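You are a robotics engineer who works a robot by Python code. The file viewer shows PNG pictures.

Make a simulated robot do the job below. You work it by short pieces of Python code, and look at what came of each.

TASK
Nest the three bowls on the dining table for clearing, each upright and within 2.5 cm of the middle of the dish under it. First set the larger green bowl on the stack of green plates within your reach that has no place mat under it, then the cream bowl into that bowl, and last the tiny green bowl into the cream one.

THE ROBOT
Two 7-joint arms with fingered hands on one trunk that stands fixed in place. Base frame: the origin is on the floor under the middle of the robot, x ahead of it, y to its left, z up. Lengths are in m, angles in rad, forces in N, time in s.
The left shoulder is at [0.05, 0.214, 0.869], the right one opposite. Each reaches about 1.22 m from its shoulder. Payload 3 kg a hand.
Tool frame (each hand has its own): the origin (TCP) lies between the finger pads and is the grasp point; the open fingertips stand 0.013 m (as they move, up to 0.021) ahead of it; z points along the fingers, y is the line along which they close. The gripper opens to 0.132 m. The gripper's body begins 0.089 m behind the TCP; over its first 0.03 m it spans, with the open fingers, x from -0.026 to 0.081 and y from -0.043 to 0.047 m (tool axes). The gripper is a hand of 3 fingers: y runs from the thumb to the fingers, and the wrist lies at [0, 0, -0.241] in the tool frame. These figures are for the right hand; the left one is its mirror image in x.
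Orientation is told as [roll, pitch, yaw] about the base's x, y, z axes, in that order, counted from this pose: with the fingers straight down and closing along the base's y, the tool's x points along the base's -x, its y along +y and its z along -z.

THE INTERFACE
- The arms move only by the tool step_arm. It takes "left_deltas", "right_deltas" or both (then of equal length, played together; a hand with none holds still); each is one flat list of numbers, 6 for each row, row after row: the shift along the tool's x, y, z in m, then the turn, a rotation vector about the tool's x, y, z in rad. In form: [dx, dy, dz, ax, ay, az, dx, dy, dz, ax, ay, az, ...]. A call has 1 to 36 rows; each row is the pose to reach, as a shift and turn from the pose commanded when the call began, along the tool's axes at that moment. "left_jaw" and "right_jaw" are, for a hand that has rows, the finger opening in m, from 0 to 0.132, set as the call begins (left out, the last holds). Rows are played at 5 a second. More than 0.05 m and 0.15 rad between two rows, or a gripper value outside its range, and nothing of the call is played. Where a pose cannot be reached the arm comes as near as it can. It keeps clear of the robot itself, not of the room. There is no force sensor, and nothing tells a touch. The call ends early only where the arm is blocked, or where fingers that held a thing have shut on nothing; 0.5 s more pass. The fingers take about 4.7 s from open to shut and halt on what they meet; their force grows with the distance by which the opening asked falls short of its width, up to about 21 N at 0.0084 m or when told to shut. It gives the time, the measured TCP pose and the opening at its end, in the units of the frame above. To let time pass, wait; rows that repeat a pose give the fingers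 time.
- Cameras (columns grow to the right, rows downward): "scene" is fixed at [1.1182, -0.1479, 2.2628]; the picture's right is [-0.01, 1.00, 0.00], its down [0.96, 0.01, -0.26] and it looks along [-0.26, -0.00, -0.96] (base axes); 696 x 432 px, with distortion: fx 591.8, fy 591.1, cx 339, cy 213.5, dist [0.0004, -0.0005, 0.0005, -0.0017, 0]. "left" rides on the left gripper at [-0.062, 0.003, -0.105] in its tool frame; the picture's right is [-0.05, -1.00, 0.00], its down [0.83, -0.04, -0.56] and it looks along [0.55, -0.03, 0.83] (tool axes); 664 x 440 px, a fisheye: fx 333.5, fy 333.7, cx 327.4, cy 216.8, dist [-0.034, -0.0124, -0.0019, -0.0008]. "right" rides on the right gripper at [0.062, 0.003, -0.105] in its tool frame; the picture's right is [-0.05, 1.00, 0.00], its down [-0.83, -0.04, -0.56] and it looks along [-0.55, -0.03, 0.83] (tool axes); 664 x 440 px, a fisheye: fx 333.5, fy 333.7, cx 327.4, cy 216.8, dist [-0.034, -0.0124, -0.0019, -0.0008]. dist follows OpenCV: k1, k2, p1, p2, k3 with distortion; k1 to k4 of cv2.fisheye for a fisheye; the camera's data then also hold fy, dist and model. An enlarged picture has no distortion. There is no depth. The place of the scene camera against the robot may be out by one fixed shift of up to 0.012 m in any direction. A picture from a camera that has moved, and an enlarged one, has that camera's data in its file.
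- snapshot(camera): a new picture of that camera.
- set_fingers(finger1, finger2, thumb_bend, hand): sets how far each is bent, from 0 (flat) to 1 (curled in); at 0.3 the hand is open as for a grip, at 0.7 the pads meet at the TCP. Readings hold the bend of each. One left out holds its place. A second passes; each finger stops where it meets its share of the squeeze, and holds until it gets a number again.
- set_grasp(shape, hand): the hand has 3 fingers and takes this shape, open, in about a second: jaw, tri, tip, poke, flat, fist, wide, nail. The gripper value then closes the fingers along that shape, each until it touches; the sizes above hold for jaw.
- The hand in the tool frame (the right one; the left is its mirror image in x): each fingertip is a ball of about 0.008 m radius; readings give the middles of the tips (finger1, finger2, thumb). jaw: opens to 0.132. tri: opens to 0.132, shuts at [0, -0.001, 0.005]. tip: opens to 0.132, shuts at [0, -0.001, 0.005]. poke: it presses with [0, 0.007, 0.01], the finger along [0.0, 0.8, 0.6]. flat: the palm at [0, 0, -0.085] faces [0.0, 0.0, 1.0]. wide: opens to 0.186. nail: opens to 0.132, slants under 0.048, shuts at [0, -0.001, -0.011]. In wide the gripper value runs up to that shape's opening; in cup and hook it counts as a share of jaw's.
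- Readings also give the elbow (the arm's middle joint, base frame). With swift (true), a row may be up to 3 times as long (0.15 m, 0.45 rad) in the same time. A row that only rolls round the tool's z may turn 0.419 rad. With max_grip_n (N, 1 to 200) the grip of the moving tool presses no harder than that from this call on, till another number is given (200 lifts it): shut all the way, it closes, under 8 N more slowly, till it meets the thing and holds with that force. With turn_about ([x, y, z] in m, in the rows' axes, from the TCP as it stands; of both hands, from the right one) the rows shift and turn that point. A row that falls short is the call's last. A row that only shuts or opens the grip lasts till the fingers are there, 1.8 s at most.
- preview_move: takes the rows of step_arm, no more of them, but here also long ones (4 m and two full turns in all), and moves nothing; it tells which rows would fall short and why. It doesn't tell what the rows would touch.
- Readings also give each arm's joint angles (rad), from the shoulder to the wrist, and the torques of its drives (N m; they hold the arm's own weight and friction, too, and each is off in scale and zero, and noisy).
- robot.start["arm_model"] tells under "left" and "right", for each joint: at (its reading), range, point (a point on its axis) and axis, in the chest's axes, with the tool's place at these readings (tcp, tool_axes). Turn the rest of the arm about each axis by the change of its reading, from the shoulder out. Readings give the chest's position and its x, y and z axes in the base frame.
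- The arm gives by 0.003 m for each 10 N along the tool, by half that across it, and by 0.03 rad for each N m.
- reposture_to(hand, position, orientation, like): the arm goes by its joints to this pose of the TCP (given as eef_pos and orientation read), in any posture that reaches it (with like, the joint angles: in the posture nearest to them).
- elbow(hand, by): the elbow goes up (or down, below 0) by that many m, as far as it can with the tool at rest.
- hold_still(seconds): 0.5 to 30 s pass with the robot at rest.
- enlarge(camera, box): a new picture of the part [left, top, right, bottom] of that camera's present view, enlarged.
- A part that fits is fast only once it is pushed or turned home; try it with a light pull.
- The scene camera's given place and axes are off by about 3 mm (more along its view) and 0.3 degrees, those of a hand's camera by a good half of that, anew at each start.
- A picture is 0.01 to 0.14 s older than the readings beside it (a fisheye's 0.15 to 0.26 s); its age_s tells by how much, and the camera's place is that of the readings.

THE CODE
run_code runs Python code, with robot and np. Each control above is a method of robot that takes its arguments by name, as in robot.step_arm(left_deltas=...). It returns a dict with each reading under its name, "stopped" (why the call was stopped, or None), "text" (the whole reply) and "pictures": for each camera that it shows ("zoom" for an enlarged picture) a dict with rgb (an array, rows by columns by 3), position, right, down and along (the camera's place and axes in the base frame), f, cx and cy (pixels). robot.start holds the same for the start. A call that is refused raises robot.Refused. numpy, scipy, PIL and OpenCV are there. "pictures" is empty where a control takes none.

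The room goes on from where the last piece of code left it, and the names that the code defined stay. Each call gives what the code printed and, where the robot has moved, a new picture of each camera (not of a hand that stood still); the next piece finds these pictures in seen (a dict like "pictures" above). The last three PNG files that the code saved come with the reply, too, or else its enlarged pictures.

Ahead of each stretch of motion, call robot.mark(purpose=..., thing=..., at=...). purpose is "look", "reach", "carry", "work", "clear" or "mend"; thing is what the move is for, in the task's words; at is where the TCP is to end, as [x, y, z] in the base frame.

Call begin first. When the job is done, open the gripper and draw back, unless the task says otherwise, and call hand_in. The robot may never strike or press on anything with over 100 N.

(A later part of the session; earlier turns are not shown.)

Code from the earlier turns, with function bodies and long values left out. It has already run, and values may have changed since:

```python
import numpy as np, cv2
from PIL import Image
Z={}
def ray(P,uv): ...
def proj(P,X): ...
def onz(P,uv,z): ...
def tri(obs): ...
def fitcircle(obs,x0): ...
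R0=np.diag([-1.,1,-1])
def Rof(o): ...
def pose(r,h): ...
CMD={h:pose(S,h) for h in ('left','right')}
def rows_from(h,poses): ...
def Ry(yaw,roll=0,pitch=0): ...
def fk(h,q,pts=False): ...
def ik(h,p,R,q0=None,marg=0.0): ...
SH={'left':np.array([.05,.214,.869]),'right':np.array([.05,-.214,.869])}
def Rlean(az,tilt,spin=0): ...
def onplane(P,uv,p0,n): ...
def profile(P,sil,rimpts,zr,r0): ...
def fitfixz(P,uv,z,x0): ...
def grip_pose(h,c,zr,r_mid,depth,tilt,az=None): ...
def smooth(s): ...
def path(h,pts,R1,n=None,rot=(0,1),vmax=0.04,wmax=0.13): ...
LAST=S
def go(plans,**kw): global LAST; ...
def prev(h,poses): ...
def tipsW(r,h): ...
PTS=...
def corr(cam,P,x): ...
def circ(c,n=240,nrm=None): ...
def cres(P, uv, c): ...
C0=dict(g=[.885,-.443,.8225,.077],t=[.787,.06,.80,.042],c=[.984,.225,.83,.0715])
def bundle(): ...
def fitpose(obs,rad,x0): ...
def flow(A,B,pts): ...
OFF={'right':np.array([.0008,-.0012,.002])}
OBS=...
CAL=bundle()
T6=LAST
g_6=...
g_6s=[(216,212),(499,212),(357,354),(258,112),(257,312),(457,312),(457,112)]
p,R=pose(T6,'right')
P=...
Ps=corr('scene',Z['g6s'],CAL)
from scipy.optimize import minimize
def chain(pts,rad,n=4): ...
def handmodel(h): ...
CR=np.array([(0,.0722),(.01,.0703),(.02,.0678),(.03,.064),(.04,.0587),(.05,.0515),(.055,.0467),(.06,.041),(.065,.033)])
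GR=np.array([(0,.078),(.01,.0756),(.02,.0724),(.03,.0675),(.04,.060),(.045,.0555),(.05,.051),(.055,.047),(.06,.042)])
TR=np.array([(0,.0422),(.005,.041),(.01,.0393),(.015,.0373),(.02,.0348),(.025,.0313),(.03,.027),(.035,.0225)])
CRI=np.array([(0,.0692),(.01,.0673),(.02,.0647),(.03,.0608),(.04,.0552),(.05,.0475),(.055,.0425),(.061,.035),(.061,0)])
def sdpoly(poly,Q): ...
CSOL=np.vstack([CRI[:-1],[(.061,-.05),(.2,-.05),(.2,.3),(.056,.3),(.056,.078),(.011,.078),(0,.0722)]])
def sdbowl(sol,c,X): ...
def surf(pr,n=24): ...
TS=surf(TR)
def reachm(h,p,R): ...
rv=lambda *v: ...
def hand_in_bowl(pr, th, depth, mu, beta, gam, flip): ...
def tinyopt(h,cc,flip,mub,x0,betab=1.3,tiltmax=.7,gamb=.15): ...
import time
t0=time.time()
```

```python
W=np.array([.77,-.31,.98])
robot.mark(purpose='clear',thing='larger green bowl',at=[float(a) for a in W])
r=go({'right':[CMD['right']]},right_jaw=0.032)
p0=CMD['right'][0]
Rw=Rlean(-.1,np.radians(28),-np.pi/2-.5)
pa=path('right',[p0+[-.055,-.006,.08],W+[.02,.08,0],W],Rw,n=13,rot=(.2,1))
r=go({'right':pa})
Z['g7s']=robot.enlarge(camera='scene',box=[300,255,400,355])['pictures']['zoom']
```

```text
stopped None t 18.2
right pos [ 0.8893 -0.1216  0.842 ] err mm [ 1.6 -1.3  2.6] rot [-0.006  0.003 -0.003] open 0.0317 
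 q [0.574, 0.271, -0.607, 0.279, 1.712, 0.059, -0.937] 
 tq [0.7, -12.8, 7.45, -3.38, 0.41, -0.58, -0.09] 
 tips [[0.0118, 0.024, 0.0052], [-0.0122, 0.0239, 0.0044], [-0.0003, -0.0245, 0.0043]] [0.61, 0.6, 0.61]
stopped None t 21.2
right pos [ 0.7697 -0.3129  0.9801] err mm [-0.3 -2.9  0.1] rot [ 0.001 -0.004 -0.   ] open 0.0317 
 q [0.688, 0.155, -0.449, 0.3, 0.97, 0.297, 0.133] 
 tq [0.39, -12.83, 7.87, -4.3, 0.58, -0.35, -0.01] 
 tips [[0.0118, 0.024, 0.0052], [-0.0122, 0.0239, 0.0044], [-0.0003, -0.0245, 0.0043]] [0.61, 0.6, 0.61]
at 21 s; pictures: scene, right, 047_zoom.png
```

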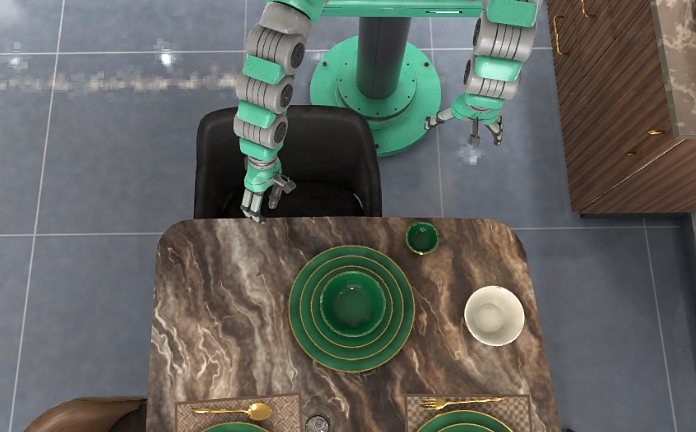

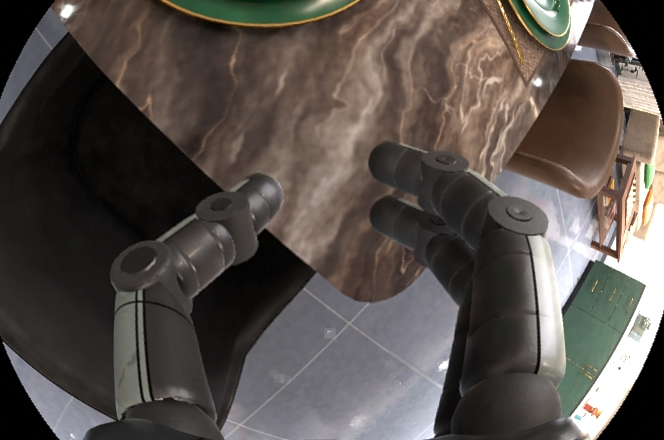

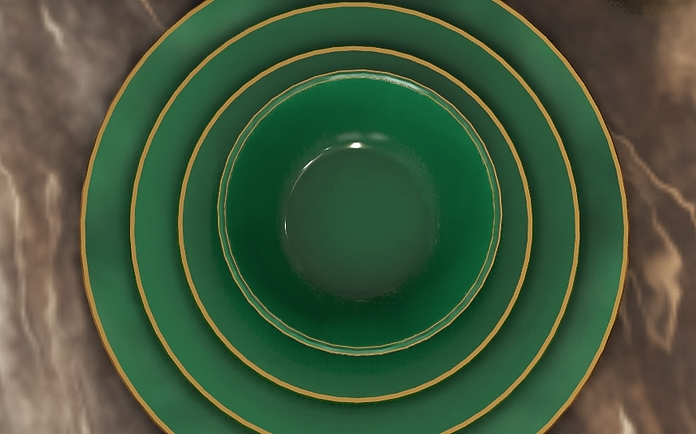

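```python
g_7s=[(218,213),(501.5,213),(360,70),(360,356),(260,113),(260,313),(460,313),(460,113)]
print(fitfixz(corr('scene',Z['g7s'],CAL),g_7s,.8466,[.96,-.11,.078]))
pcg,Rcg=grip_pose('left',C0['c'][:2],C0['c'][2],.067,.015,52)
pre=pcg+np.array([-.04,0,.052])
pa=path('left',[pre+[-.09,-.005,.11],pre],Rcg)
prev('left',pa+[(pcg,Rcg)])
robot.mark(purpose='reach',thing='cream bowl',at=[float(a) for a in pcg])
r=go({'left':pa},left_jaw=0.036)
Z['c1s']=robot.enlarge(camera='scene',box=[440,230,560,350])['pictures']['zoom']
Z['c1']=robot.enlarge(camera='left',box=[130,0,370,260])['pictures']['zoom']
```

```text
(array([ 0.9616, -0.1132,  0.0779]), np.float64(0.0003266571668684186))
every row is in reach
left fingertips at the last pose, as now bent (base frame): [[0.965, 0.216, 0.87], [0.965, 0.24, 0.87], [0.873, 0.227, 0.753]]
stopped None t 25.4
left pos [0.8756 0.2297 0.8671] err mm [0.8 2.3 0.2] rot [-0.003  0.001 -0.004] open 0.0352 
 q [0.241, 0.267, -0.255, 0.401, -0.389, -0.082, 0.749] 
 tq [0.63, -19.49, 3.39, -3.16, 0.36, -0.18, 0.05] 
 tips [[-0.0121, 0.0257, 0.0046], [0.0124, 0.0261, 0.0055], [0.0004, -0.027, 0.0039]] [0.59, 0.59, 0.59]
at 25 s; pictures: scene, left, 051_zoom.png, 052_zoom.png
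```

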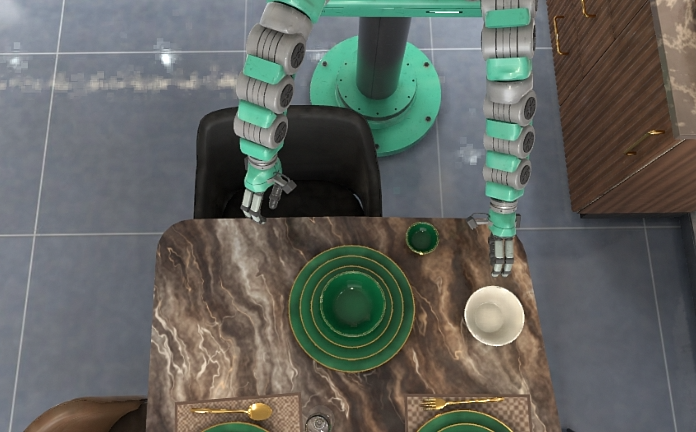

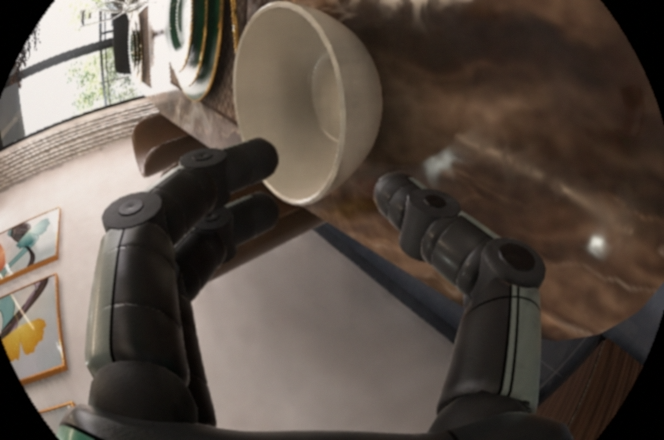

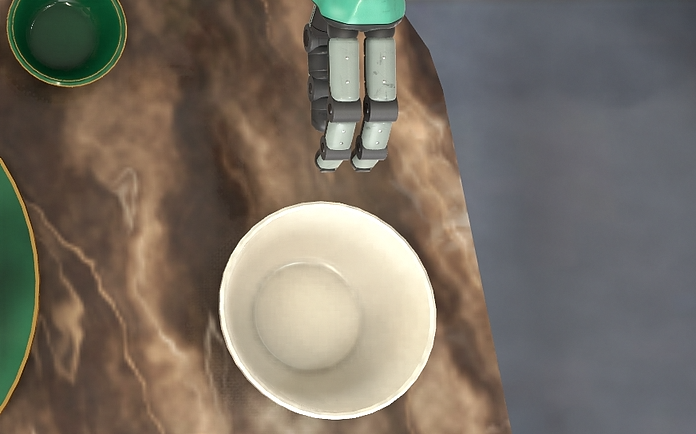

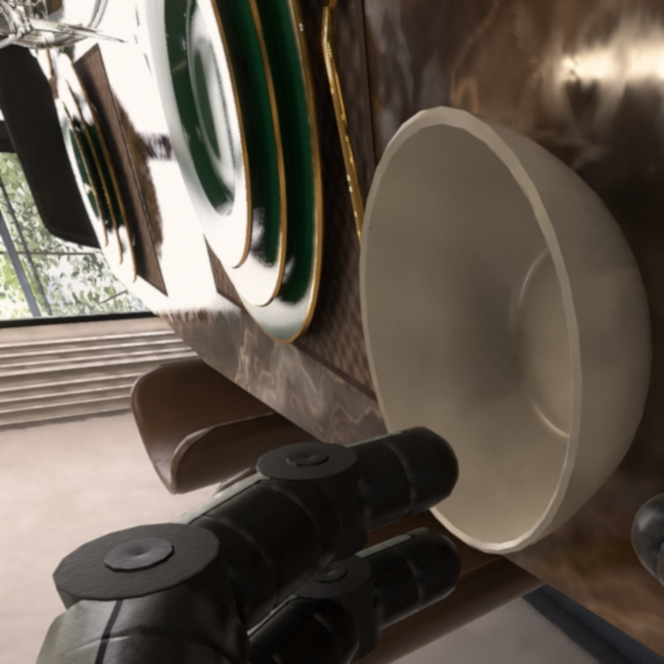

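```python
L1=seen['left'];TL1=LAST
print(proj(L1,tipsW(LAST,'left')),proj(Z['c1'],tipsW(LAST,'left')),proj(corr('scene',Z['c1s'],CAL),tipsW(LAST,'left')))
c_1=[(441,106),(419,110),(400,127),(383,155),(369,192),(361,240),(361,295),(368,355),(382,415),(440,523),(470,545),(500,554),(529,545),(552,520),(571,477),(581,420),(582,360),(575,290),(557,230),(532,180),(503,141),(472,114)]
OBS+=[('c','left',Z['c1'],c_1),('cb','left',Z['c1'],[(547,251),(524,285),(515,330),(522,385),(545,424),(568,437)]),
      ('cb','scene',Z['c'],[(318,156),(247,228),(391,228),(320,301),(268,178),(368,176),(268,279),(370,280)])]
PTS+=[('left',Z['c1'],tipsW(LAST,'left')[:2],[(417,467),(424,563)],6)]
CAL=bundle()
profile(corr('left',Z['c1'],CAL),[(472,114),(505,127),(545,149),(585,182),(616,225),(638,272),(650,325),(651,370),(643,418),(622,460),(590,500),(555,529),(529,545)],c_1,C0['c'][2],[.98,.22,.07])
```

```text
[[257.67864007 159.35836816]
 [260.38609445 214.9301412 ]
 [398.50984484 196.65179853]] [[418.62177722 467.63120503]
 [425.1555499  570.09668968]
 [677.13051675 536.70766497]] [[325.24913281 159.89742675]
 [362.80564478 160.93235581]
 [324.14530772 121.02112167]]
Traceback (most recent call last):
  File "code30", line 8, in <module>
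    CAL=bundle()
  File "code14", line 34, in bundle
    s=least_squares(res,np.r_[np.zeros(18),np.concatenate([C0[n] for n in names])],x_scale=.001)
                                                           ~~^^^
KeyError: 'cb'
at 25 s; pictures: none, as the robot has not moved
```

```python
C0['cb']=[.985,.228,.767,.038]
CAL=bundle()
profile(corr('left',Z['c1'],CAL),[(472,114),(505,127),(545,149),(585,182),(616,225),(638,272),(650,325),(651,370),(643,418),(622,460),(590,500),(555,529),(529,545)],c_1,C0['c'][2],[.98,.22,.07])
```

```text
rms 0.8397186873466129 [[ 0.0023 -0.0011 -0.0034 -0.0063  0.0011  0.0049]
 [-0.0006 -0.0012  0.0005 -0.003   0.0006 -0.0035]
 [ 0.0003  0.0012 -0.0013 -0.0006  0.0007 -0.0001]]
c [0.9863 0.2283 0.8251 0.0722] [0.0011 0.0008 0.0011 0.0003]
cb [0.9863 0.2291 0.7698 0.0372] [0.0012 0.0009 0.0014 0.0003]
g [ 0.8874 -0.4442  0.8201  0.0781] [0.0006 0.0005 0.001  0.0003]
gb [ 0.8866 -0.4446  0.765   0.0437] [0.0006 0.0005 0.0011 0.0003]
p [ 0.9626 -0.1148  0.8007  0.0988] [0.0007 0.0006 0.0017 0.0003]
pb [ 0.9623 -0.1155  0.7859  0.0591] [0.0008 0.0006 0.0019 0.0004]
pw [ 0.9624 -0.1149  0.7977  0.0668] [0.0008 0.0006 0.0019 0.0004]
t [0.7885 0.0646 0.7952 0.0422] [0.0008 0.0007 0.0011 0.0003]
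rim [0.9865 0.2281 0.0722]
0.0 0.0716 0.0717 0 299
0.005 0.0706 0.0709 0 296
0.01 0.07 0.0701 10 288
0.015 0.069 0.0691 22 280
0.02 0.0677 0.0678 35 271
0.025 0.0659 0.0661 48 262
0.03 0.0638 0.0642 62 252
0.035 0.0612 0.0618 77 241
0.04 0.0581 0.0589 93 226
0.045 0.0546 0.0553 110 150
0.05 0.0505 0.0506 131 150
0.055 0.046 0.046 149 150
0.06 0.0414 0.0413 149 156
0.065 0.0368 0.0366 149 158
0.07 0.0322 0.0319 149 159
0.075 0.0277 0.0272 149 160
at 25 s; pictures: none, as the robot has not moved
```

```python
OFF['left']=np.array([.0008,.002,.0003])
pcg,Rcg=grip_pose('left',C0['c'][:2],C0['c'][2],.0668,.0158,53)
pcg=pcg-OFF['left']
robot.mark(purpose='reach',thing='cream bowl',at=[float(a) for a in pcg])
r=go({'left':path('left',[pcg+[-.017,0,.02],pcg],Rcg,n=6)})
r=go({'left':[CMD['left']]},left_jaw=0.0)
TL2=r
print(tipsW(r,'left')-C0['c'][:3])
Z['c2']=robot.enlarge(camera='left',box=[120,0,380,300])['pictures']['zoom']
Z['c2s']=robot.enlarge(camera='scene',box=[450,270,540,360])['pictures']['zoom']
```

```text
stopped None t 27.1
left pos [0.9149 0.2272 0.813 ] err mm [0.2 2.  1. ] rot [ 0.002  0.002 -0.004] open 0.0352 
 q [0.419, 0.325, -0.387, 0.328, -0.201, -0.056, 0.688] 
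 tq [0.44, -20.15, 4.56, -3.19, 0.29, -0.55, -0.01] 
 tips [[-0.0121, 0.0257, 0.0046], [0.0124, 0.0261, 0.0055], [0.0004, -0.027, 0.0039]] [0.59, 0.59, 0.59]
stopped None t 29.2
left pos [0.9149 0.2273 0.8125] err mm [0.2 2.1 0.5] rot [ 0.004  0.002 -0.004] open 0.0051 
 q [0.414, 0.326, -0.384, 0.33, -0.208, -0.056, 0.688] 
 tq [-0.31, -20.81, 4.99, -3.76, 0.14, -0.49, 0.06] 
 tips [[-0.0123, 0.015, 0.0048], [0.0116, 0.011, 0.0054], [-0.0009, -0.0059, 0.0033]] [0.66, 0.69, 0.72]
[[-0.05829137 -0.01304835 -0.00350722]
 [-0.06068247  0.01080378 -0.00710285]
 [-0.07234192 -0.00194196 -0.01926318]]
at 29 s; pictures: scene, left, 056_zoom.png, 057_zoom.png
```

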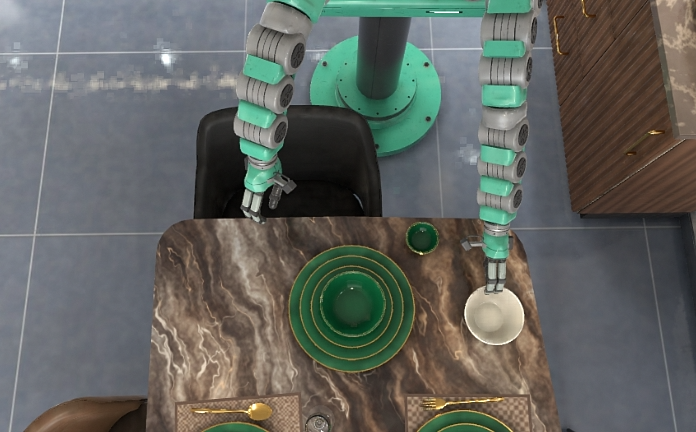

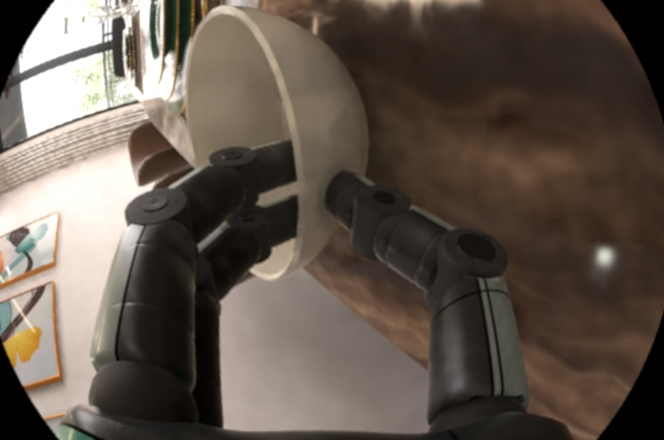

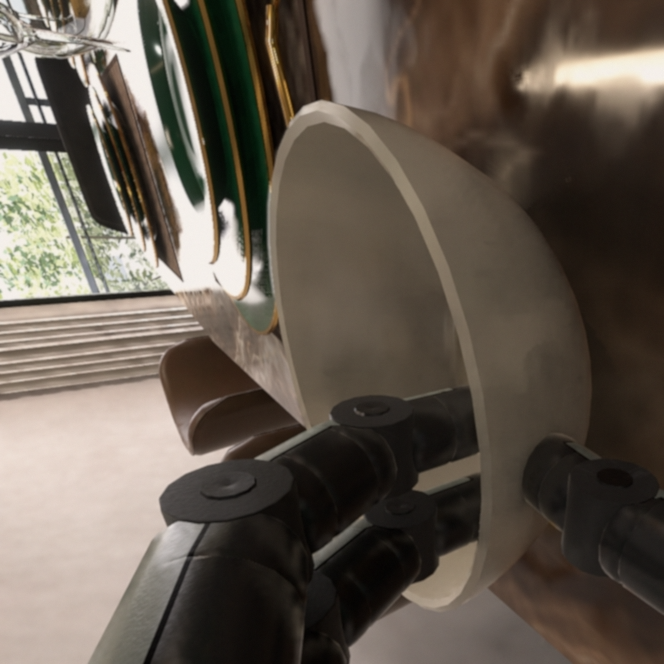

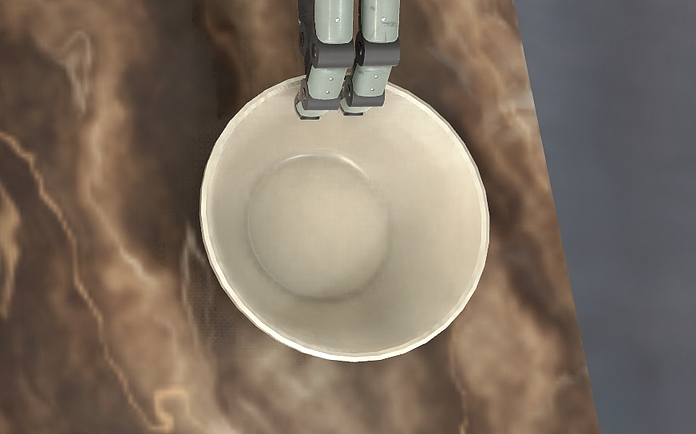

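```python
c_2=[(322,100),(305,106),(289,125),(276,158),(270,205),(272,262),(280,325),(294,385),(349,109),(381,138),(412,187),(441,255),(467,325),(484,400),(491,470),(490,535),(482,577),(464,601),(441,611),(420,607)]
c_2s=[(201,213),(489,222),(355,362),(242,113),(448,121),(448,323),(244,318)]
cc_,nc_=fitpose([('left',Z['c2'],c_2),('scene',Z['c2s'],c_2s)],.0722,[.986,.228,.825,0,0])
print(((tipsW(TL2,'left')-cc_)@nc_).round(4), np.linalg.norm(np.cross(tipsW(TL2,'left')-cc_,nc_),axis=1))
```

```text
centre [0.9843 0.2289 0.826 ] normal [-0.018 -0.003  1.   ] tilt 1.0 rms 0.00073
[-0.0034 -0.007  -0.0189] [0.05799623 0.0596963  0.07073885]
at 29 s; pictures: none, as the robot has not moved
```

```python
robot.mark(purpose='carry',thing='cream bowl',at=[.897,-.092,.862])
p=CMD['left'][0]
r=go({'left':path('left',[p+[0,0,.022]],Rcg,n=4)})
TL3=r
Z['c3']=robot.enlarge(camera='left',box=[120,0,380,300])['pictures']['zoom']
Z['c3s']=robot.enlarge(camera='scene',box=[450,270,540,360])['pictures']['zoom']
```

```text
stopped None t 30.6
left pos [0.9157 0.2253 0.8329] err mm [ 1.   0.1 -1.1] rot [-0.001  0.001 -0.002] open 0.0046 
 q [0.353, 0.314, -0.335, 0.34, -0.271, -0.058, 0.703] 
 tq [0.07, -28.45, 6.23, -10.4, 0.32, -2.63, 0.01] 
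 tips [[-0.0123, 0.015, 0.0048], [0.0116, 0.011, 0.0054], [-0.0009, -0.0059, 0.0033]] [0.67, 0.68, 0.72]
at 31 s; pictures: scene, left, 060_zoom.png, 061_zoom.png
```

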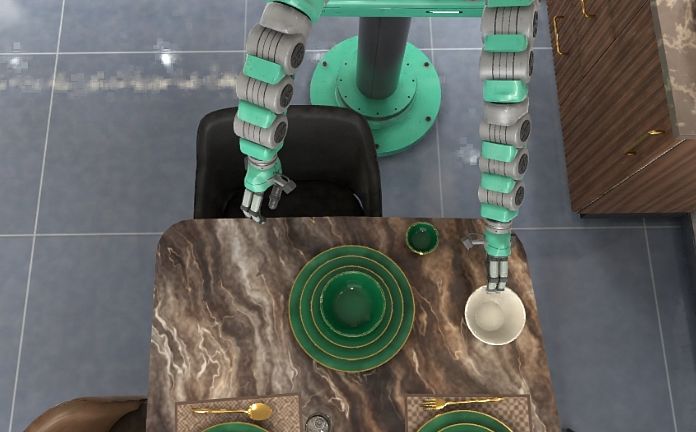

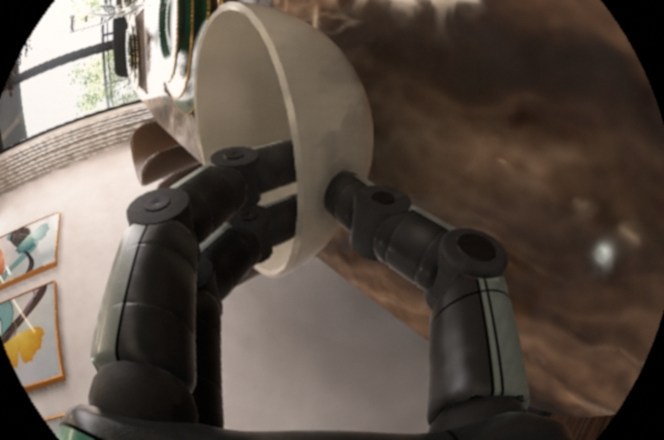

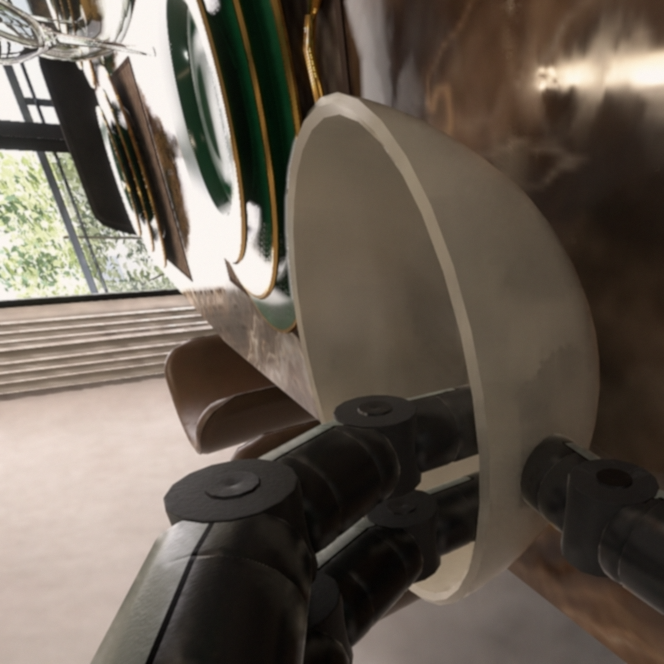

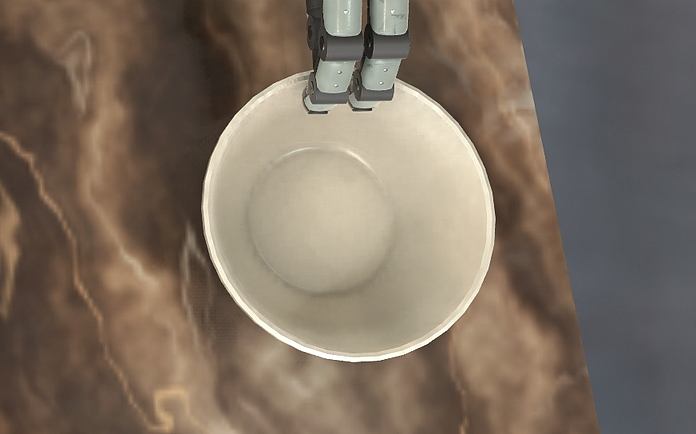

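```python
c_3=[(337,92),(321,97),(305,118),(292,151),(286,200),(287,260),(294,323),(307,385),(361,101),(390,131),(418,180),(445,252),(467,322),(484,400),(490,470),(488,532),(480,572),(464,595),(443,604),(424,601)]
c_3s=[(203,210),(494,220),(357,362),(245,108),(453,118),(452,322),(246,316)]
cc_,nc_=fitpose([('left',Z['c3'],c_3),('scene',Z['c3s'],c_3s)],.0722,[.986,.228,.845,0,0])
print(((tipsW(TL3,'left')-cc_)@nc_).round(4))
p,R=pose(TL3,'left'); cT=(cc_-p)@R; nT=nc_@R;print(cT,nT)
GC=np.r_[fitfixz(corr('scene',Z['g7s'],CAL),g_7s,.8462,[.96,-.11,.078])[0][:2],.8462];print(GC)
azl=np.arctan2(*(GC-SH['left'])[1::-1]);print(azl)
Rc=Rlean(azl,np.radians(50),-np.pi/2)
pc=np.array([GC[0],GC[1],.932])-Rc@cT-OFF['left']
p0=CMD['left'][0]
pa=path('left',[p0+[0,0,.12],p0+[0,-.07,.14],pc+[0,.1,.02],pc],Rc,n=22)
for p,R in pa[::2]: print((p+R@cT).round(3),reachm('left',p,R).round(3))
prev('left',pa)
```

```text
centre [0.9851 0.2265 0.8441] normal [ 0.016 -0.007  1.   ] tilt 1.0 rms 0.00083
[-0.0029 -0.0067 -0.019 ]
[1.39812640e-05 5.06348763e-02 4.87136368e-02] [-0.00786586  0.80855772 -0.58836429]
[ 0.962  -0.1136  0.8462]
-0.34485650813185953
[0.984 0.226 0.847] 0.052
[0.984 0.224 0.865] 0.055
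[0.984 0.216 0.896] 0.058
[0.983 0.193 0.932] 0.06
[0.98  0.146 0.954] 0.061
[0.976 0.091 0.96 ] 0.059
[0.971 0.035 0.957] 0.054
[ 0.967 -0.017  0.95 ] 0.045
[ 0.964 -0.062  0.942] 0.036
[ 0.962 -0.095  0.936] 0.026
[ 0.961 -0.113  0.932] 0.021
every row is in reach
left fingertips at the last pose, as now bent (base frame): [[0.904, -0.107, 0.931], [0.911, -0.084, 0.929], [0.895, -0.091, 0.917]]
at 31 s; pictures: scene
```

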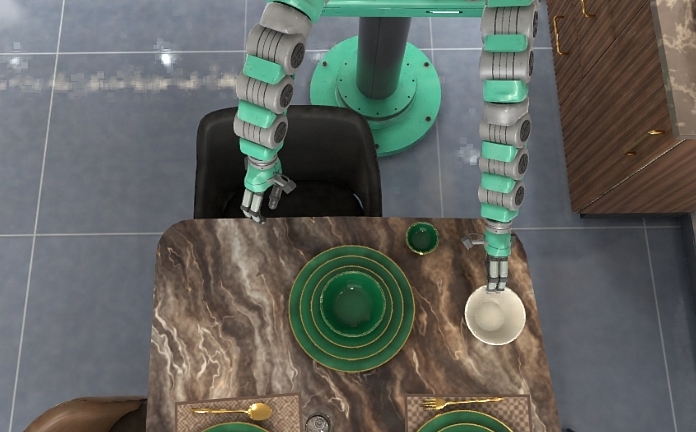

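```python
pc=np.array([GC[0],GC[1],.925])-Rc@cT-OFF['left']
pa=path('left',[p0+[0,0,.10],p0+[0,-.07,.125],pc+[0,.1,.025],pc],Rc,n=22)
r=go({'left':pa}); TL4=r
Z['c4']=robot.enlarge(camera='left',box=[120,0,380,300])['pictures']['zoom']
Z['c4b']=robot.enlarge(camera='left',box=[250,0,500,250])['pictures']['zoom']
Z['c4s']=robot.enlarge(camera='scene',box=[300,255,400,355])['pictures']['zoom']
```

```text
stopped None t 36.0
left pos [ 0.8966 -0.0923  0.9154] err mm [ 1.2 -0.3 -1.8] rot [-0.001  0.    -0.007] open 0.0045 
 q [-0.649, 0.311, 0.253, 0.274, -0.536, 0.068, 0.234] 
 tq [-0.15, -30.16, -4.77, -11.18, -0.05, -3.13, 0.03] 
 tips [[-0.0119, 0.0134, 0.0057], [0.0109, 0.0099, 0.0054], [0.0006, -0.0069, 0.0023]] [0.67, 0.69, 0.71]
at 36 s; pictures: scene, left, 066_zoom.png, 067_zoom.png, 068_zoom.png
```

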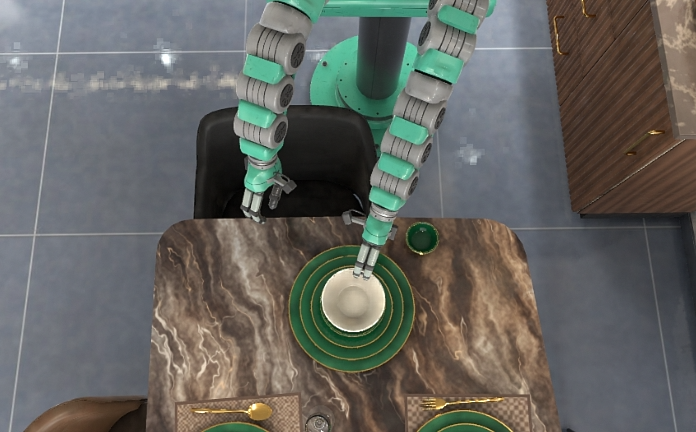

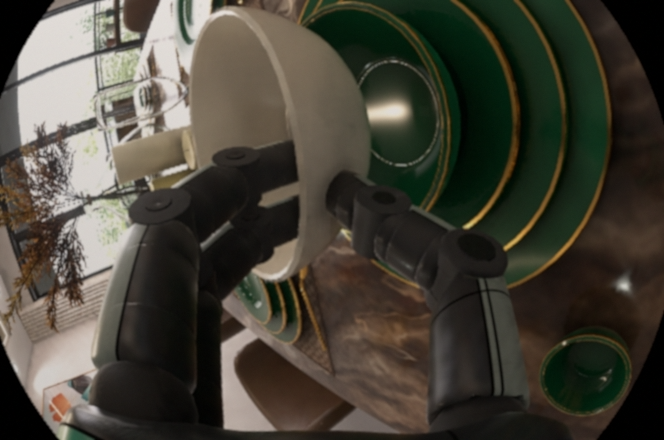

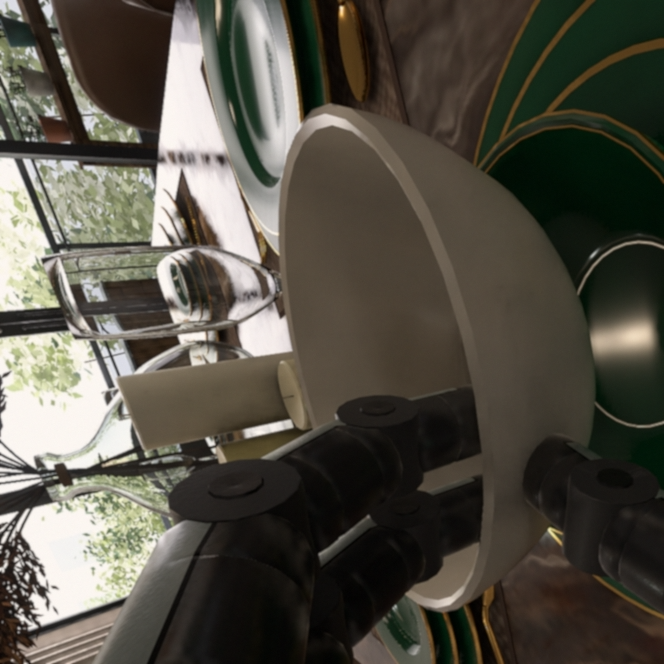

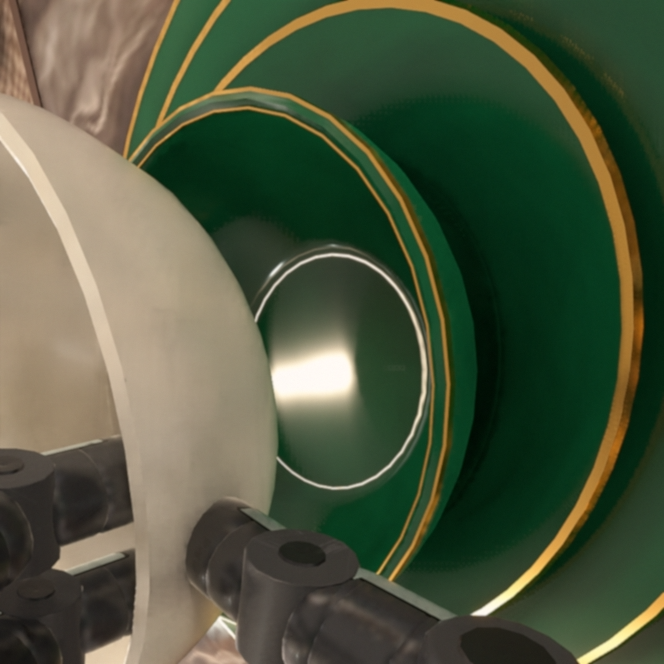

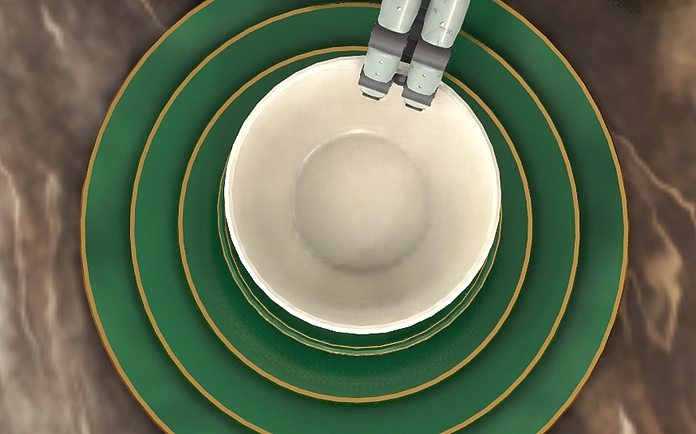

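```python
L4=seen['left']
G_4=[(132,157),(155,128),(185,105),(216,92),(252,89),(290,95),(328,114),(366,148),(398,193),(424,248),(440,310),(446,370),(443,430),(435,485),(417,537),(393,577)]
OBS+=[('G','left',Z['c4b'],G_4),('G','scene',Z['g7s'],g_7s),('p','left',Z['c4b'],[(225,80),(280,36),(350,8),(450,12),(530,65),(590,150),(620,240),(627,340),(610,450),(565,535),(490,607)]),
      ('Gb','left',Z['c4b'],[(258,315),(290,268),(335,254),(385,275),(418,330),(424,380),(408,445),(370,480),(335,488),(285,465)]),
      ('Gb','scene',Z['g7s'],[(356,145),(320,156),(297,180),(285,225),(437,221),(362,298)])]
C0.update(G=[.962,-.114,.846,.078],Gb=[.962,-.114,.79,.043])
CAL=bundle()
c_4=[(331,103),(315,109),(299,128),(286,162),(280,208),(281,264),(289,328),(302,388),(357,112),(388,141),(418,190),(446,260),(470,328),(487,402),(494,472),(493,537),(485,579),(468,602),(446,612),(424,607)]
c_4s=[(225,195),(501,195),(362,334),(265,97),(265,293),(461,293),(461,97),(335,58)]
cc_,nc_=fitpose([('left',Z['c4'],c_4),('scene',Z['c4s'],c_4s)],.0722,[.962,-.114,.925,0,0])
print(((tipsW(TL4,'left')-cc_)@nc_).round(4))
p,R=pose(TL4,'left'); cT=(cc_-p)@R; nT=nc_@R;print(cT,nT)
P=corr('left',L4,CAL)
for x,uv in ((-.009,[(382,198),(477,247)]),(-.010,[(382,198),(477,247)]),(0,[(349,196)])):
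    print(((onplane(P,uv,p+R[:,0]*x,R[:,0])-p)@R).round(4).tolist())
GC=C0['G'][:3]
GRI=np.array([(0,.0745),(.01,.0720),(.02,.0686),(.03,.0635),(.04,.0565),(.05,.048),(.055,.0435),(.055,0)])
u=np.array([np.cos(azl),np.sin(azl),0])
def section(p,R,extra=None):
    im=np.full((520,900,3),255,np.uint8); k=3600
    px=lambda a,z:(int(560+a*k),int(260-z*k))
    def bowl(o,i,ca,cz,d,col):
        for s in (1,-1):
            pts=[(s*r,-dd) for dd,r in list(i[::-1])+list(o)+[(o[-1][0],0)]]
            cv2.polylines(im,[np.array([px(ca+a*np.cos(d)+z*np.sin(d),cz-a*np.sin(d)+z*np.cos(d)) for a,z in pts])],False,col,1,cv2.LINE_AA)
    bowl(GR,GRI,0,0,0,(0,130,0))
    c=p+R@cT-GC;n=R@nT; bowl(CR,CRI2,c@u,c[2],np.arctan2(n@u,n[2]),(200,120,0))
    for x in handmodel('left')[:36]:
        X=p+R@(x[:3]+[0,.002,0])-GC; cv2.circle(im,px(X@u,X[2]),int(x[3]*k),(60,60,60),1,cv2.LINE_AA)
    return im
CRI2=np.array([(0,.0688),(.01,.0668),(.02,.0642),(.03,.060),(.04,.054),(.05,.0445),(.055,.037),(.056,0)])
ims=[]
for t,da,dz in ((46,.001,.019),(50,.001,.024)):
    Rf=Rlean(azl,np.radians(t),-np.pi/2); pf=GC+u*da+[0,0,dz]-Rf@cT
    print(t,pf,reachm('left',pf,Rf)); ims.append(section(pf,Rf))
Image.fromarray(np.vstack(ims)).save('sec.png')
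Z['t4']=robot.enlarge(camera='left',box=[530,320,640,425])['pictures']['zoom'];Image.fromarray(Z['t4']['rgb']).save('t4.png')
```

```text
rms 0.9055073954355006 [[ 0.0051 -0.001  -0.0023 -0.0063 -0.0008  0.0046]
 [-0.0005 -0.0012  0.0002 -0.0029  0.0003 -0.0033]
 [ 0.0004  0.0009 -0.0028 -0.0008  0.0006 -0.0001]]
G [ 0.9618 -0.1135  0.8457  0.078 ] [0.0007 0.0006 0.0012 0.0003]
Gb [ 0.9619 -0.1126  0.7946  0.0415] [0.0008 0.0006 0.0013 0.0003]
c [0.986  0.2276 0.8255 0.0722] [0.0011 0.0007 0.001  0.0003]
cb [0.9861 0.2285 0.7701 0.0371] [0.0011 0.0008 0.0012 0.0003]
g [ 0.8875 -0.4441  0.8202  0.0781] [0.0006 0.0005 0.001  0.0002]
gb [ 0.8868 -0.4446  0.765   0.0437] [0.0006 0.0005 0.0011 0.0003]
p [ 0.9624 -0.1148  0.8018  0.0989] [0.0007 0.0005 0.0013 0.0003]
pb [ 0.9623 -0.1155  0.7858  0.0591] [0.0008 0.0006 0.0018 0.0003]
pw [ 0.9623 -0.1148  0.7977  0.0668] [0.0008 0.0006 0.0018 0.0004]
t [0.7885 0.0643 0.7955 0.0422] [0.0008 0.0007 0.001  0.0002]
centre [ 0.9612 -0.1132  0.9249] normal [ 0.04  -0.015  0.999] tilt 2.5 rms 0.00039
[-0.0051 -0.0079 -0.0193]
[0.00179074 0.05081799 0.04593402] [-0.00592937  0.79369281 -0.60828987]
[[-0.009, -0.0169, -0.0175], [-0.009, -0.0412, -0.0416]]
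[[-0.01, -0.0165, -0.0193], [-0.01, -0.0404, -0.0428]]
[[-0.0, -0.0079, -0.0018]]
46 [ 0.89783008 -0.09242681  0.86004236] 0.0028320193983383257
50 [ 0.89829183 -0.09259268  0.86028629] 0.01204462715520227
at 36 s; pictures: sec.png, t4.png
```

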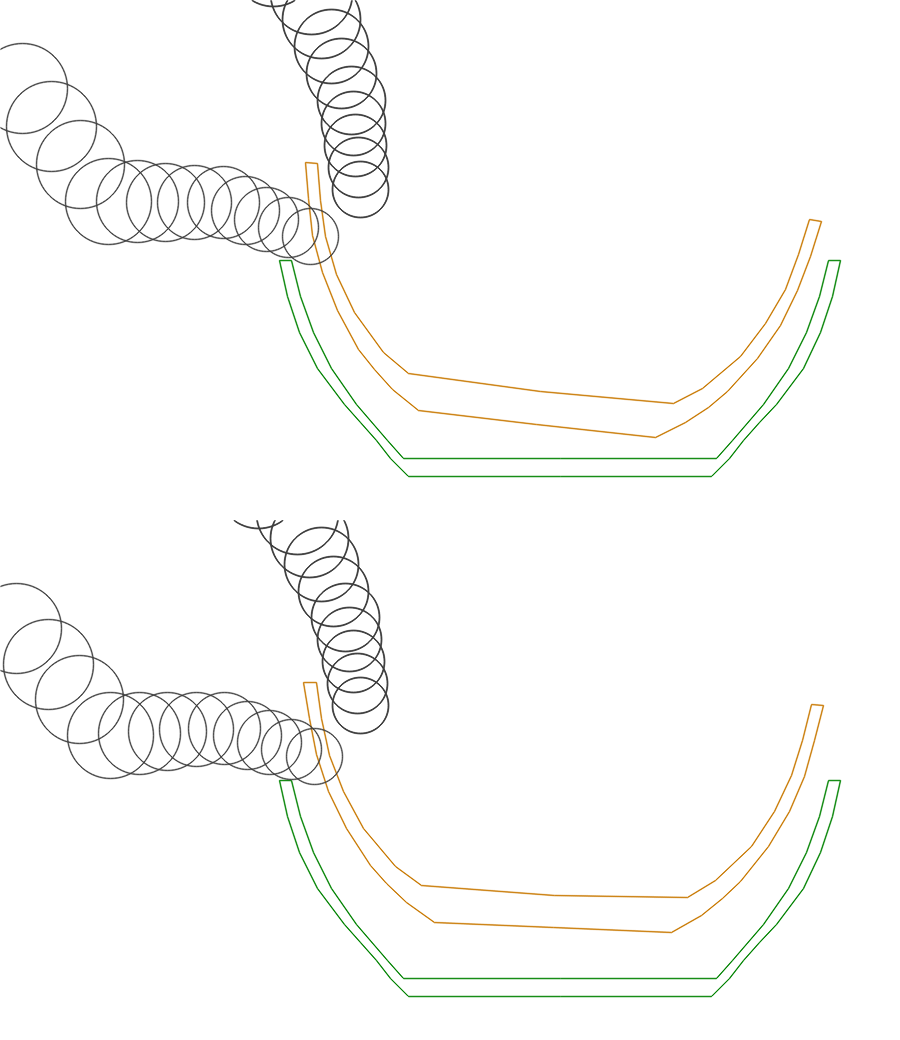

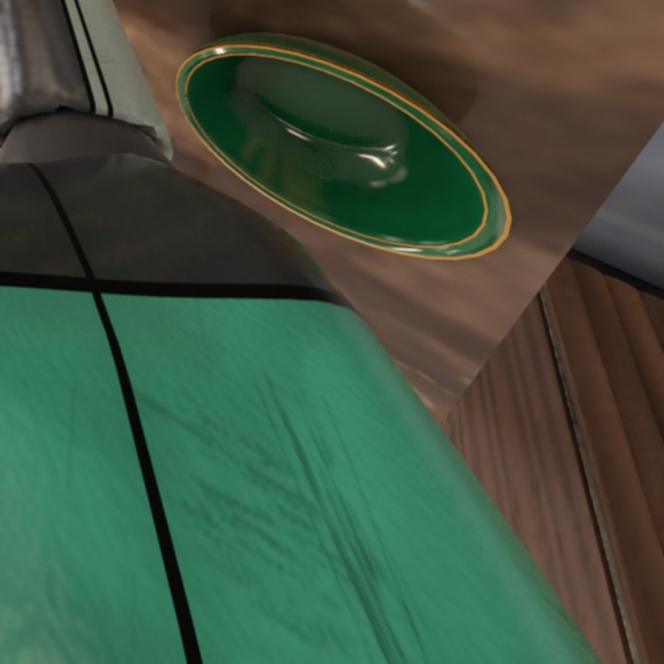

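```python
OFF['left']=np.array([.0008,0,-.0013])
Rf=Rlean(azl,np.radians(46.3),-np.pi/2); pf=GC+u*.0005+[0,0,.0205]-Rf@cT-OFF['left']
pa=path('left',[pf],Rf,n=9)
t=robot.preview_move(left_deltas=rows_from('left',pa))['text'];print(t)
if t.startswith('every row'):
    robot.mark(purpose='carry',thing='cream bowl',at=[float(a) for a in pf])
    r=go({'left':pa}); TL5=r
    Z['c5']=robot.enlarge(camera='left',box=[120,0,380,300])['pictures']['zoom']
    Z['c5b']=robot.enlarge(camera='left',box=[270,130,430,290])['pictures']['zoom']
    Z['c5s']=robot.enlarge(camera='scene',box=[300,255,400,355])['pictures']['zoom']
```

```text
every row is in reach
left fingertips at the last pose, as now bent (base frame): [[0.905, -0.108, 0.868], [0.911, -0.084, 0.866], [0.895, -0.091, 0.855]]
stopped None t 38.2
left pos [ 0.8981 -0.093   0.8613] err mm [ 1.5 -0.7 -1.2] rot [-0.002 -0.003  0.003] open 0.0045 
 q [-0.674, 0.344, 0.265, 0.253, -0.34, 0.082, 0.042] 
 tq [0.21, -28.76, -3.81, -10.78, -0.04, -2.82, 0.04] 
 tips [[-0.0119, 0.0134, 0.0057], [0.0122, 0.0088, 0.0052], [0.0006, -0.0069, 0.0023]] [0.67, 0.69, 0.71]
at 38 s; pictures: scene, left, 073_zoom.png, 074_zoom.png, 075_zoom.png
```

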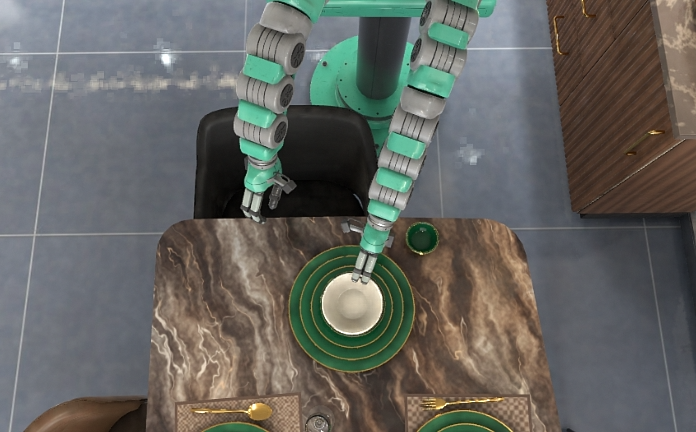

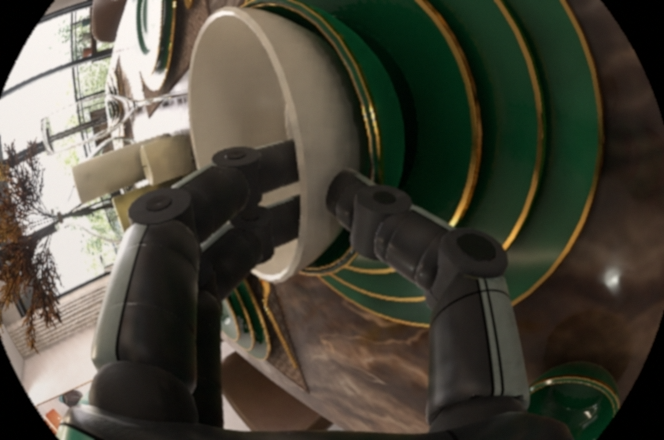

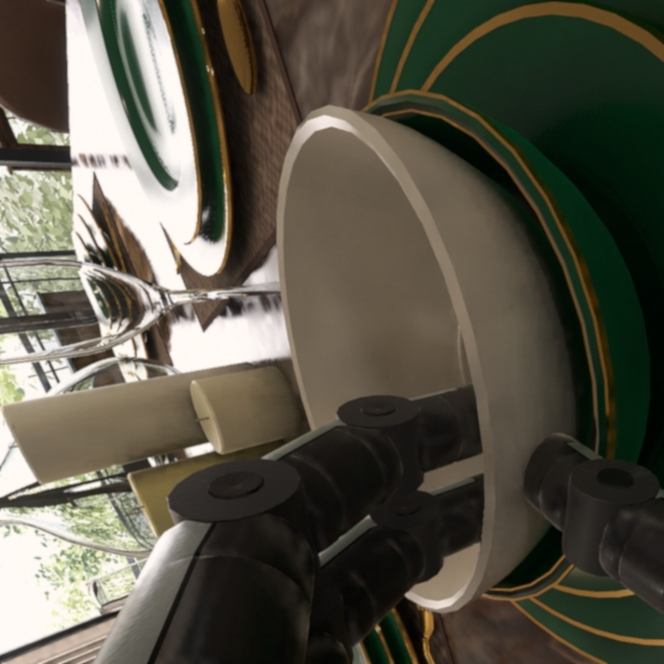

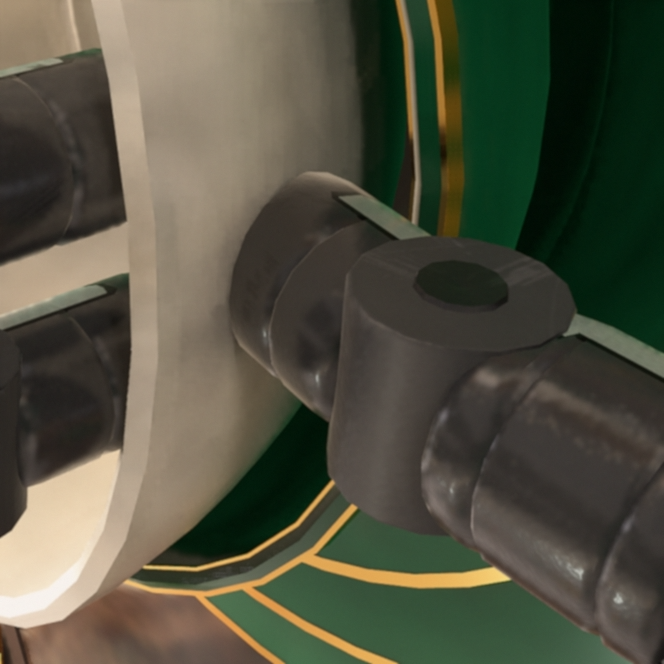

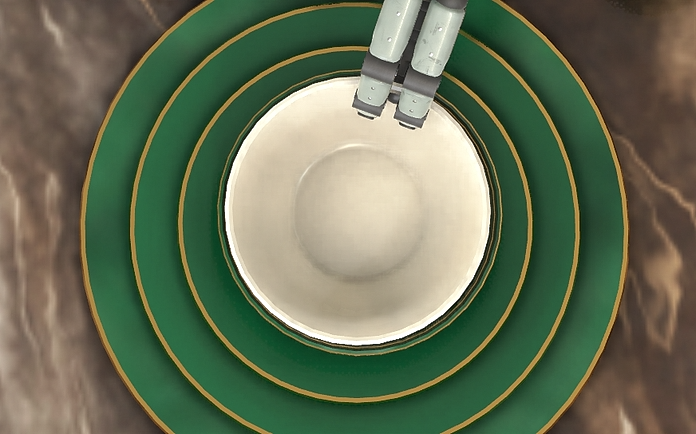

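```python
p=CMD['left'][0]
r=go({'left':[(p+[0,.0005,-.0008],Rf),(p+[0,.001,-.0015],Rf)]},max_grip_n=7)
Z['c6']=robot.enlarge(camera='left',box=[120,0,380,300])['pictures']['zoom']
robot.mark(purpose='clear',thing='cream bowl',at=[.72,.28,1.02])
r=robot.set_fingers(finger1=.6,finger2=.6,hand='left');LAST=r
print(r['left_bend'],r['left_fingertips'],r['left_eef_pos'],r['left_joint torques'])
Z['c7']=robot.enlarge(camera='left',box=[120,0,380,300])['pictures']['zoom']
Z['c7s']=robot.enlarge(camera='scene',box=[300,255,400,355])['pictures']['zoom']
```

```text
stopped None t 39.0
left pos [ 0.8996 -0.0914  0.8621] err mm [ 3.  -0.1  1.1] rot [-0.003 -0.     0.003] open 0.0046 
 q [-0.672, 0.342, 0.267, 0.255, -0.344, 0.082, 0.044] 
 tq [0.15, -22.98, -2.94, -5.25, -0.02, -0.98, 0.03] 
 tips [[-0.0123, 0.014, 0.0046], [0.0123, 0.0096, 0.0049], [0.0006, -0.0069, 0.0023]] [0.66, 0.69, 0.71]
[0.6, 0.62, 0.7] [[-0.0124, 0.0235, 0.0062], [0.0117, 0.0222, 0.0048], [0.0003, -0.0061, 0.004]] [0.8982, -0.0915, 0.8619] [0.33, -17.79, -2.66, -2.77, 0.02, 0.13, 0.03]
at 40 s; pictures: scene, left, 078_zoom.png, 080_zoom.png, 081_zoom.png
```

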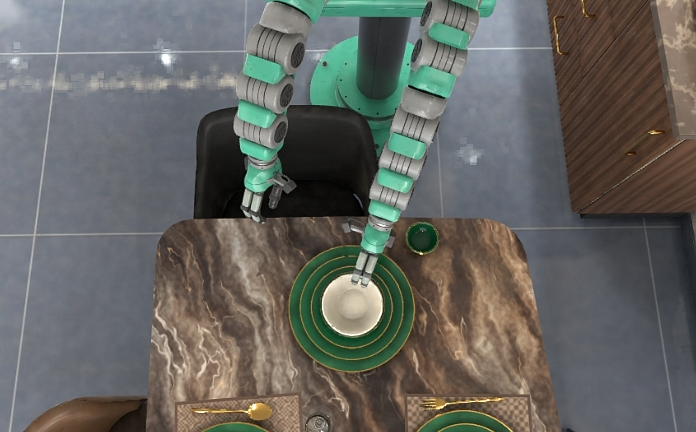

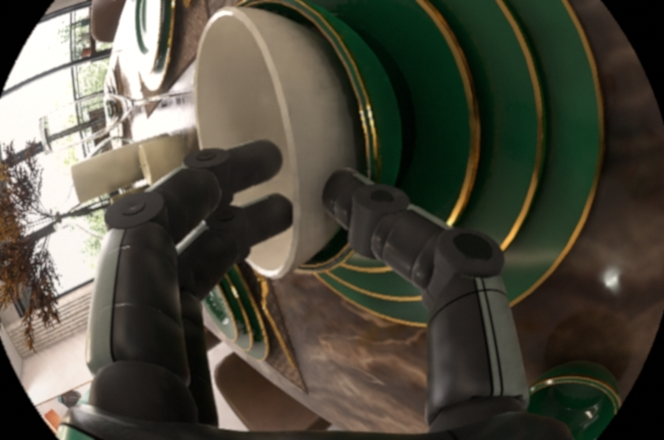

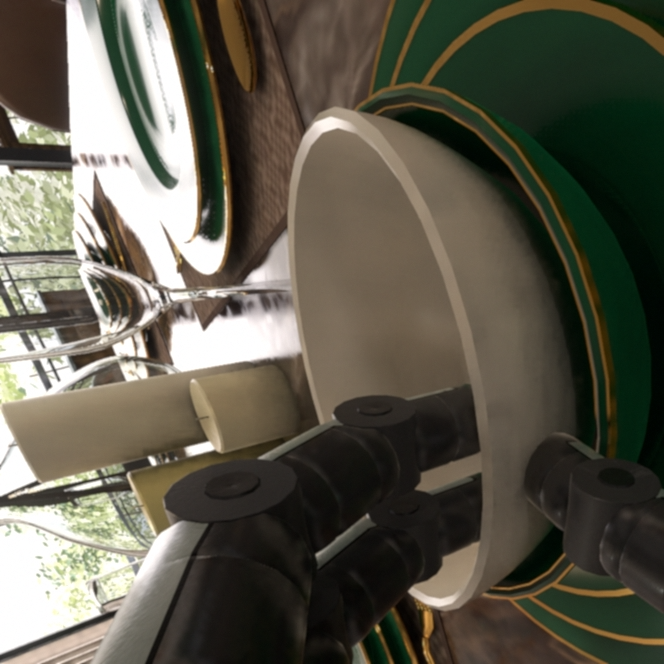

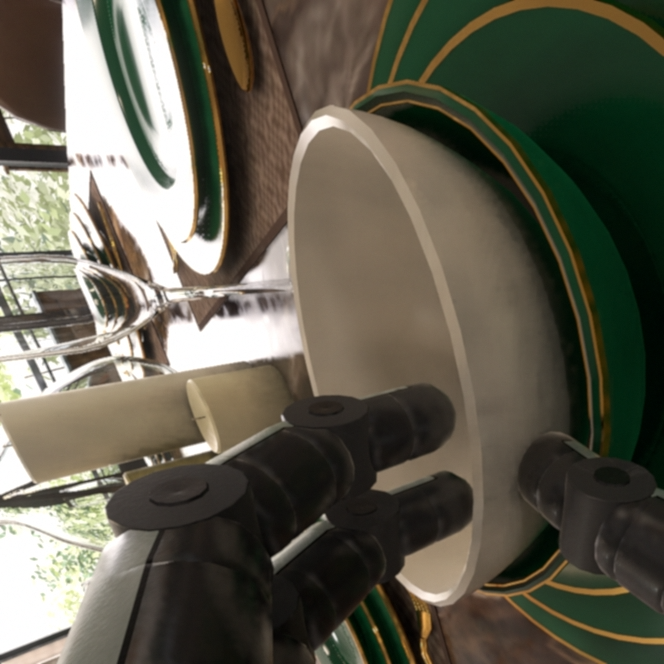

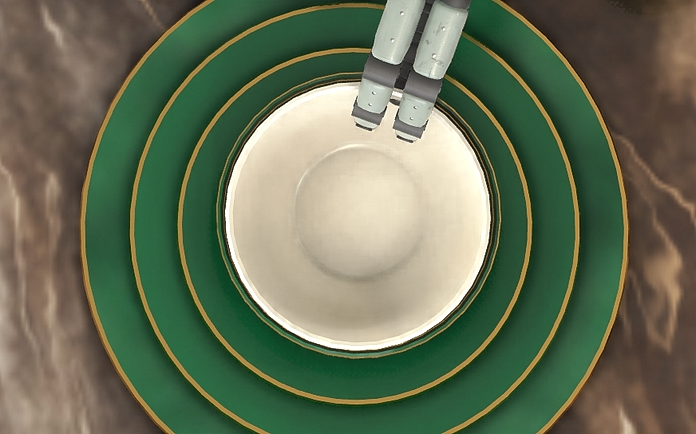

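```python
p=CMD['left'][0]
r=go({'left':[(p+(-u*.011+np.array([0,0,.002]))*s,Rf) for s in (.15,.35,.55,.78,1)]});TL8=r
Z['c8']=robot.enlarge(camera='left',box=[120,0,380,300])['pictures']['zoom']
Z['c8s']=robot.enlarge(camera='scene',box=[300,255,400,355])['pictures']['zoom']
```

```text
stopped None t 42.2
left pos [ 0.8862 -0.0883  0.8632] err mm [-0.  -0.8  0.2] rot [ 0.001 -0.003  0.   ] open 0.0175 
 q [-0.651, 0.33, 0.258, 0.274, -0.442, 0.07, 0.14] 
 tq [0.02, -21.83, -2.97, -4.29, 0.13, -0.6, -0.04] 
 tips [[-0.0124, 0.0235, 0.0062], [0.012, 0.0246, 0.0045], [0.0003, -0.0061, 0.004]] [0.6, 0.6, 0.7]
at 42 s; pictures: scene, left, 084_zoom.png, 085_zoom.png
```

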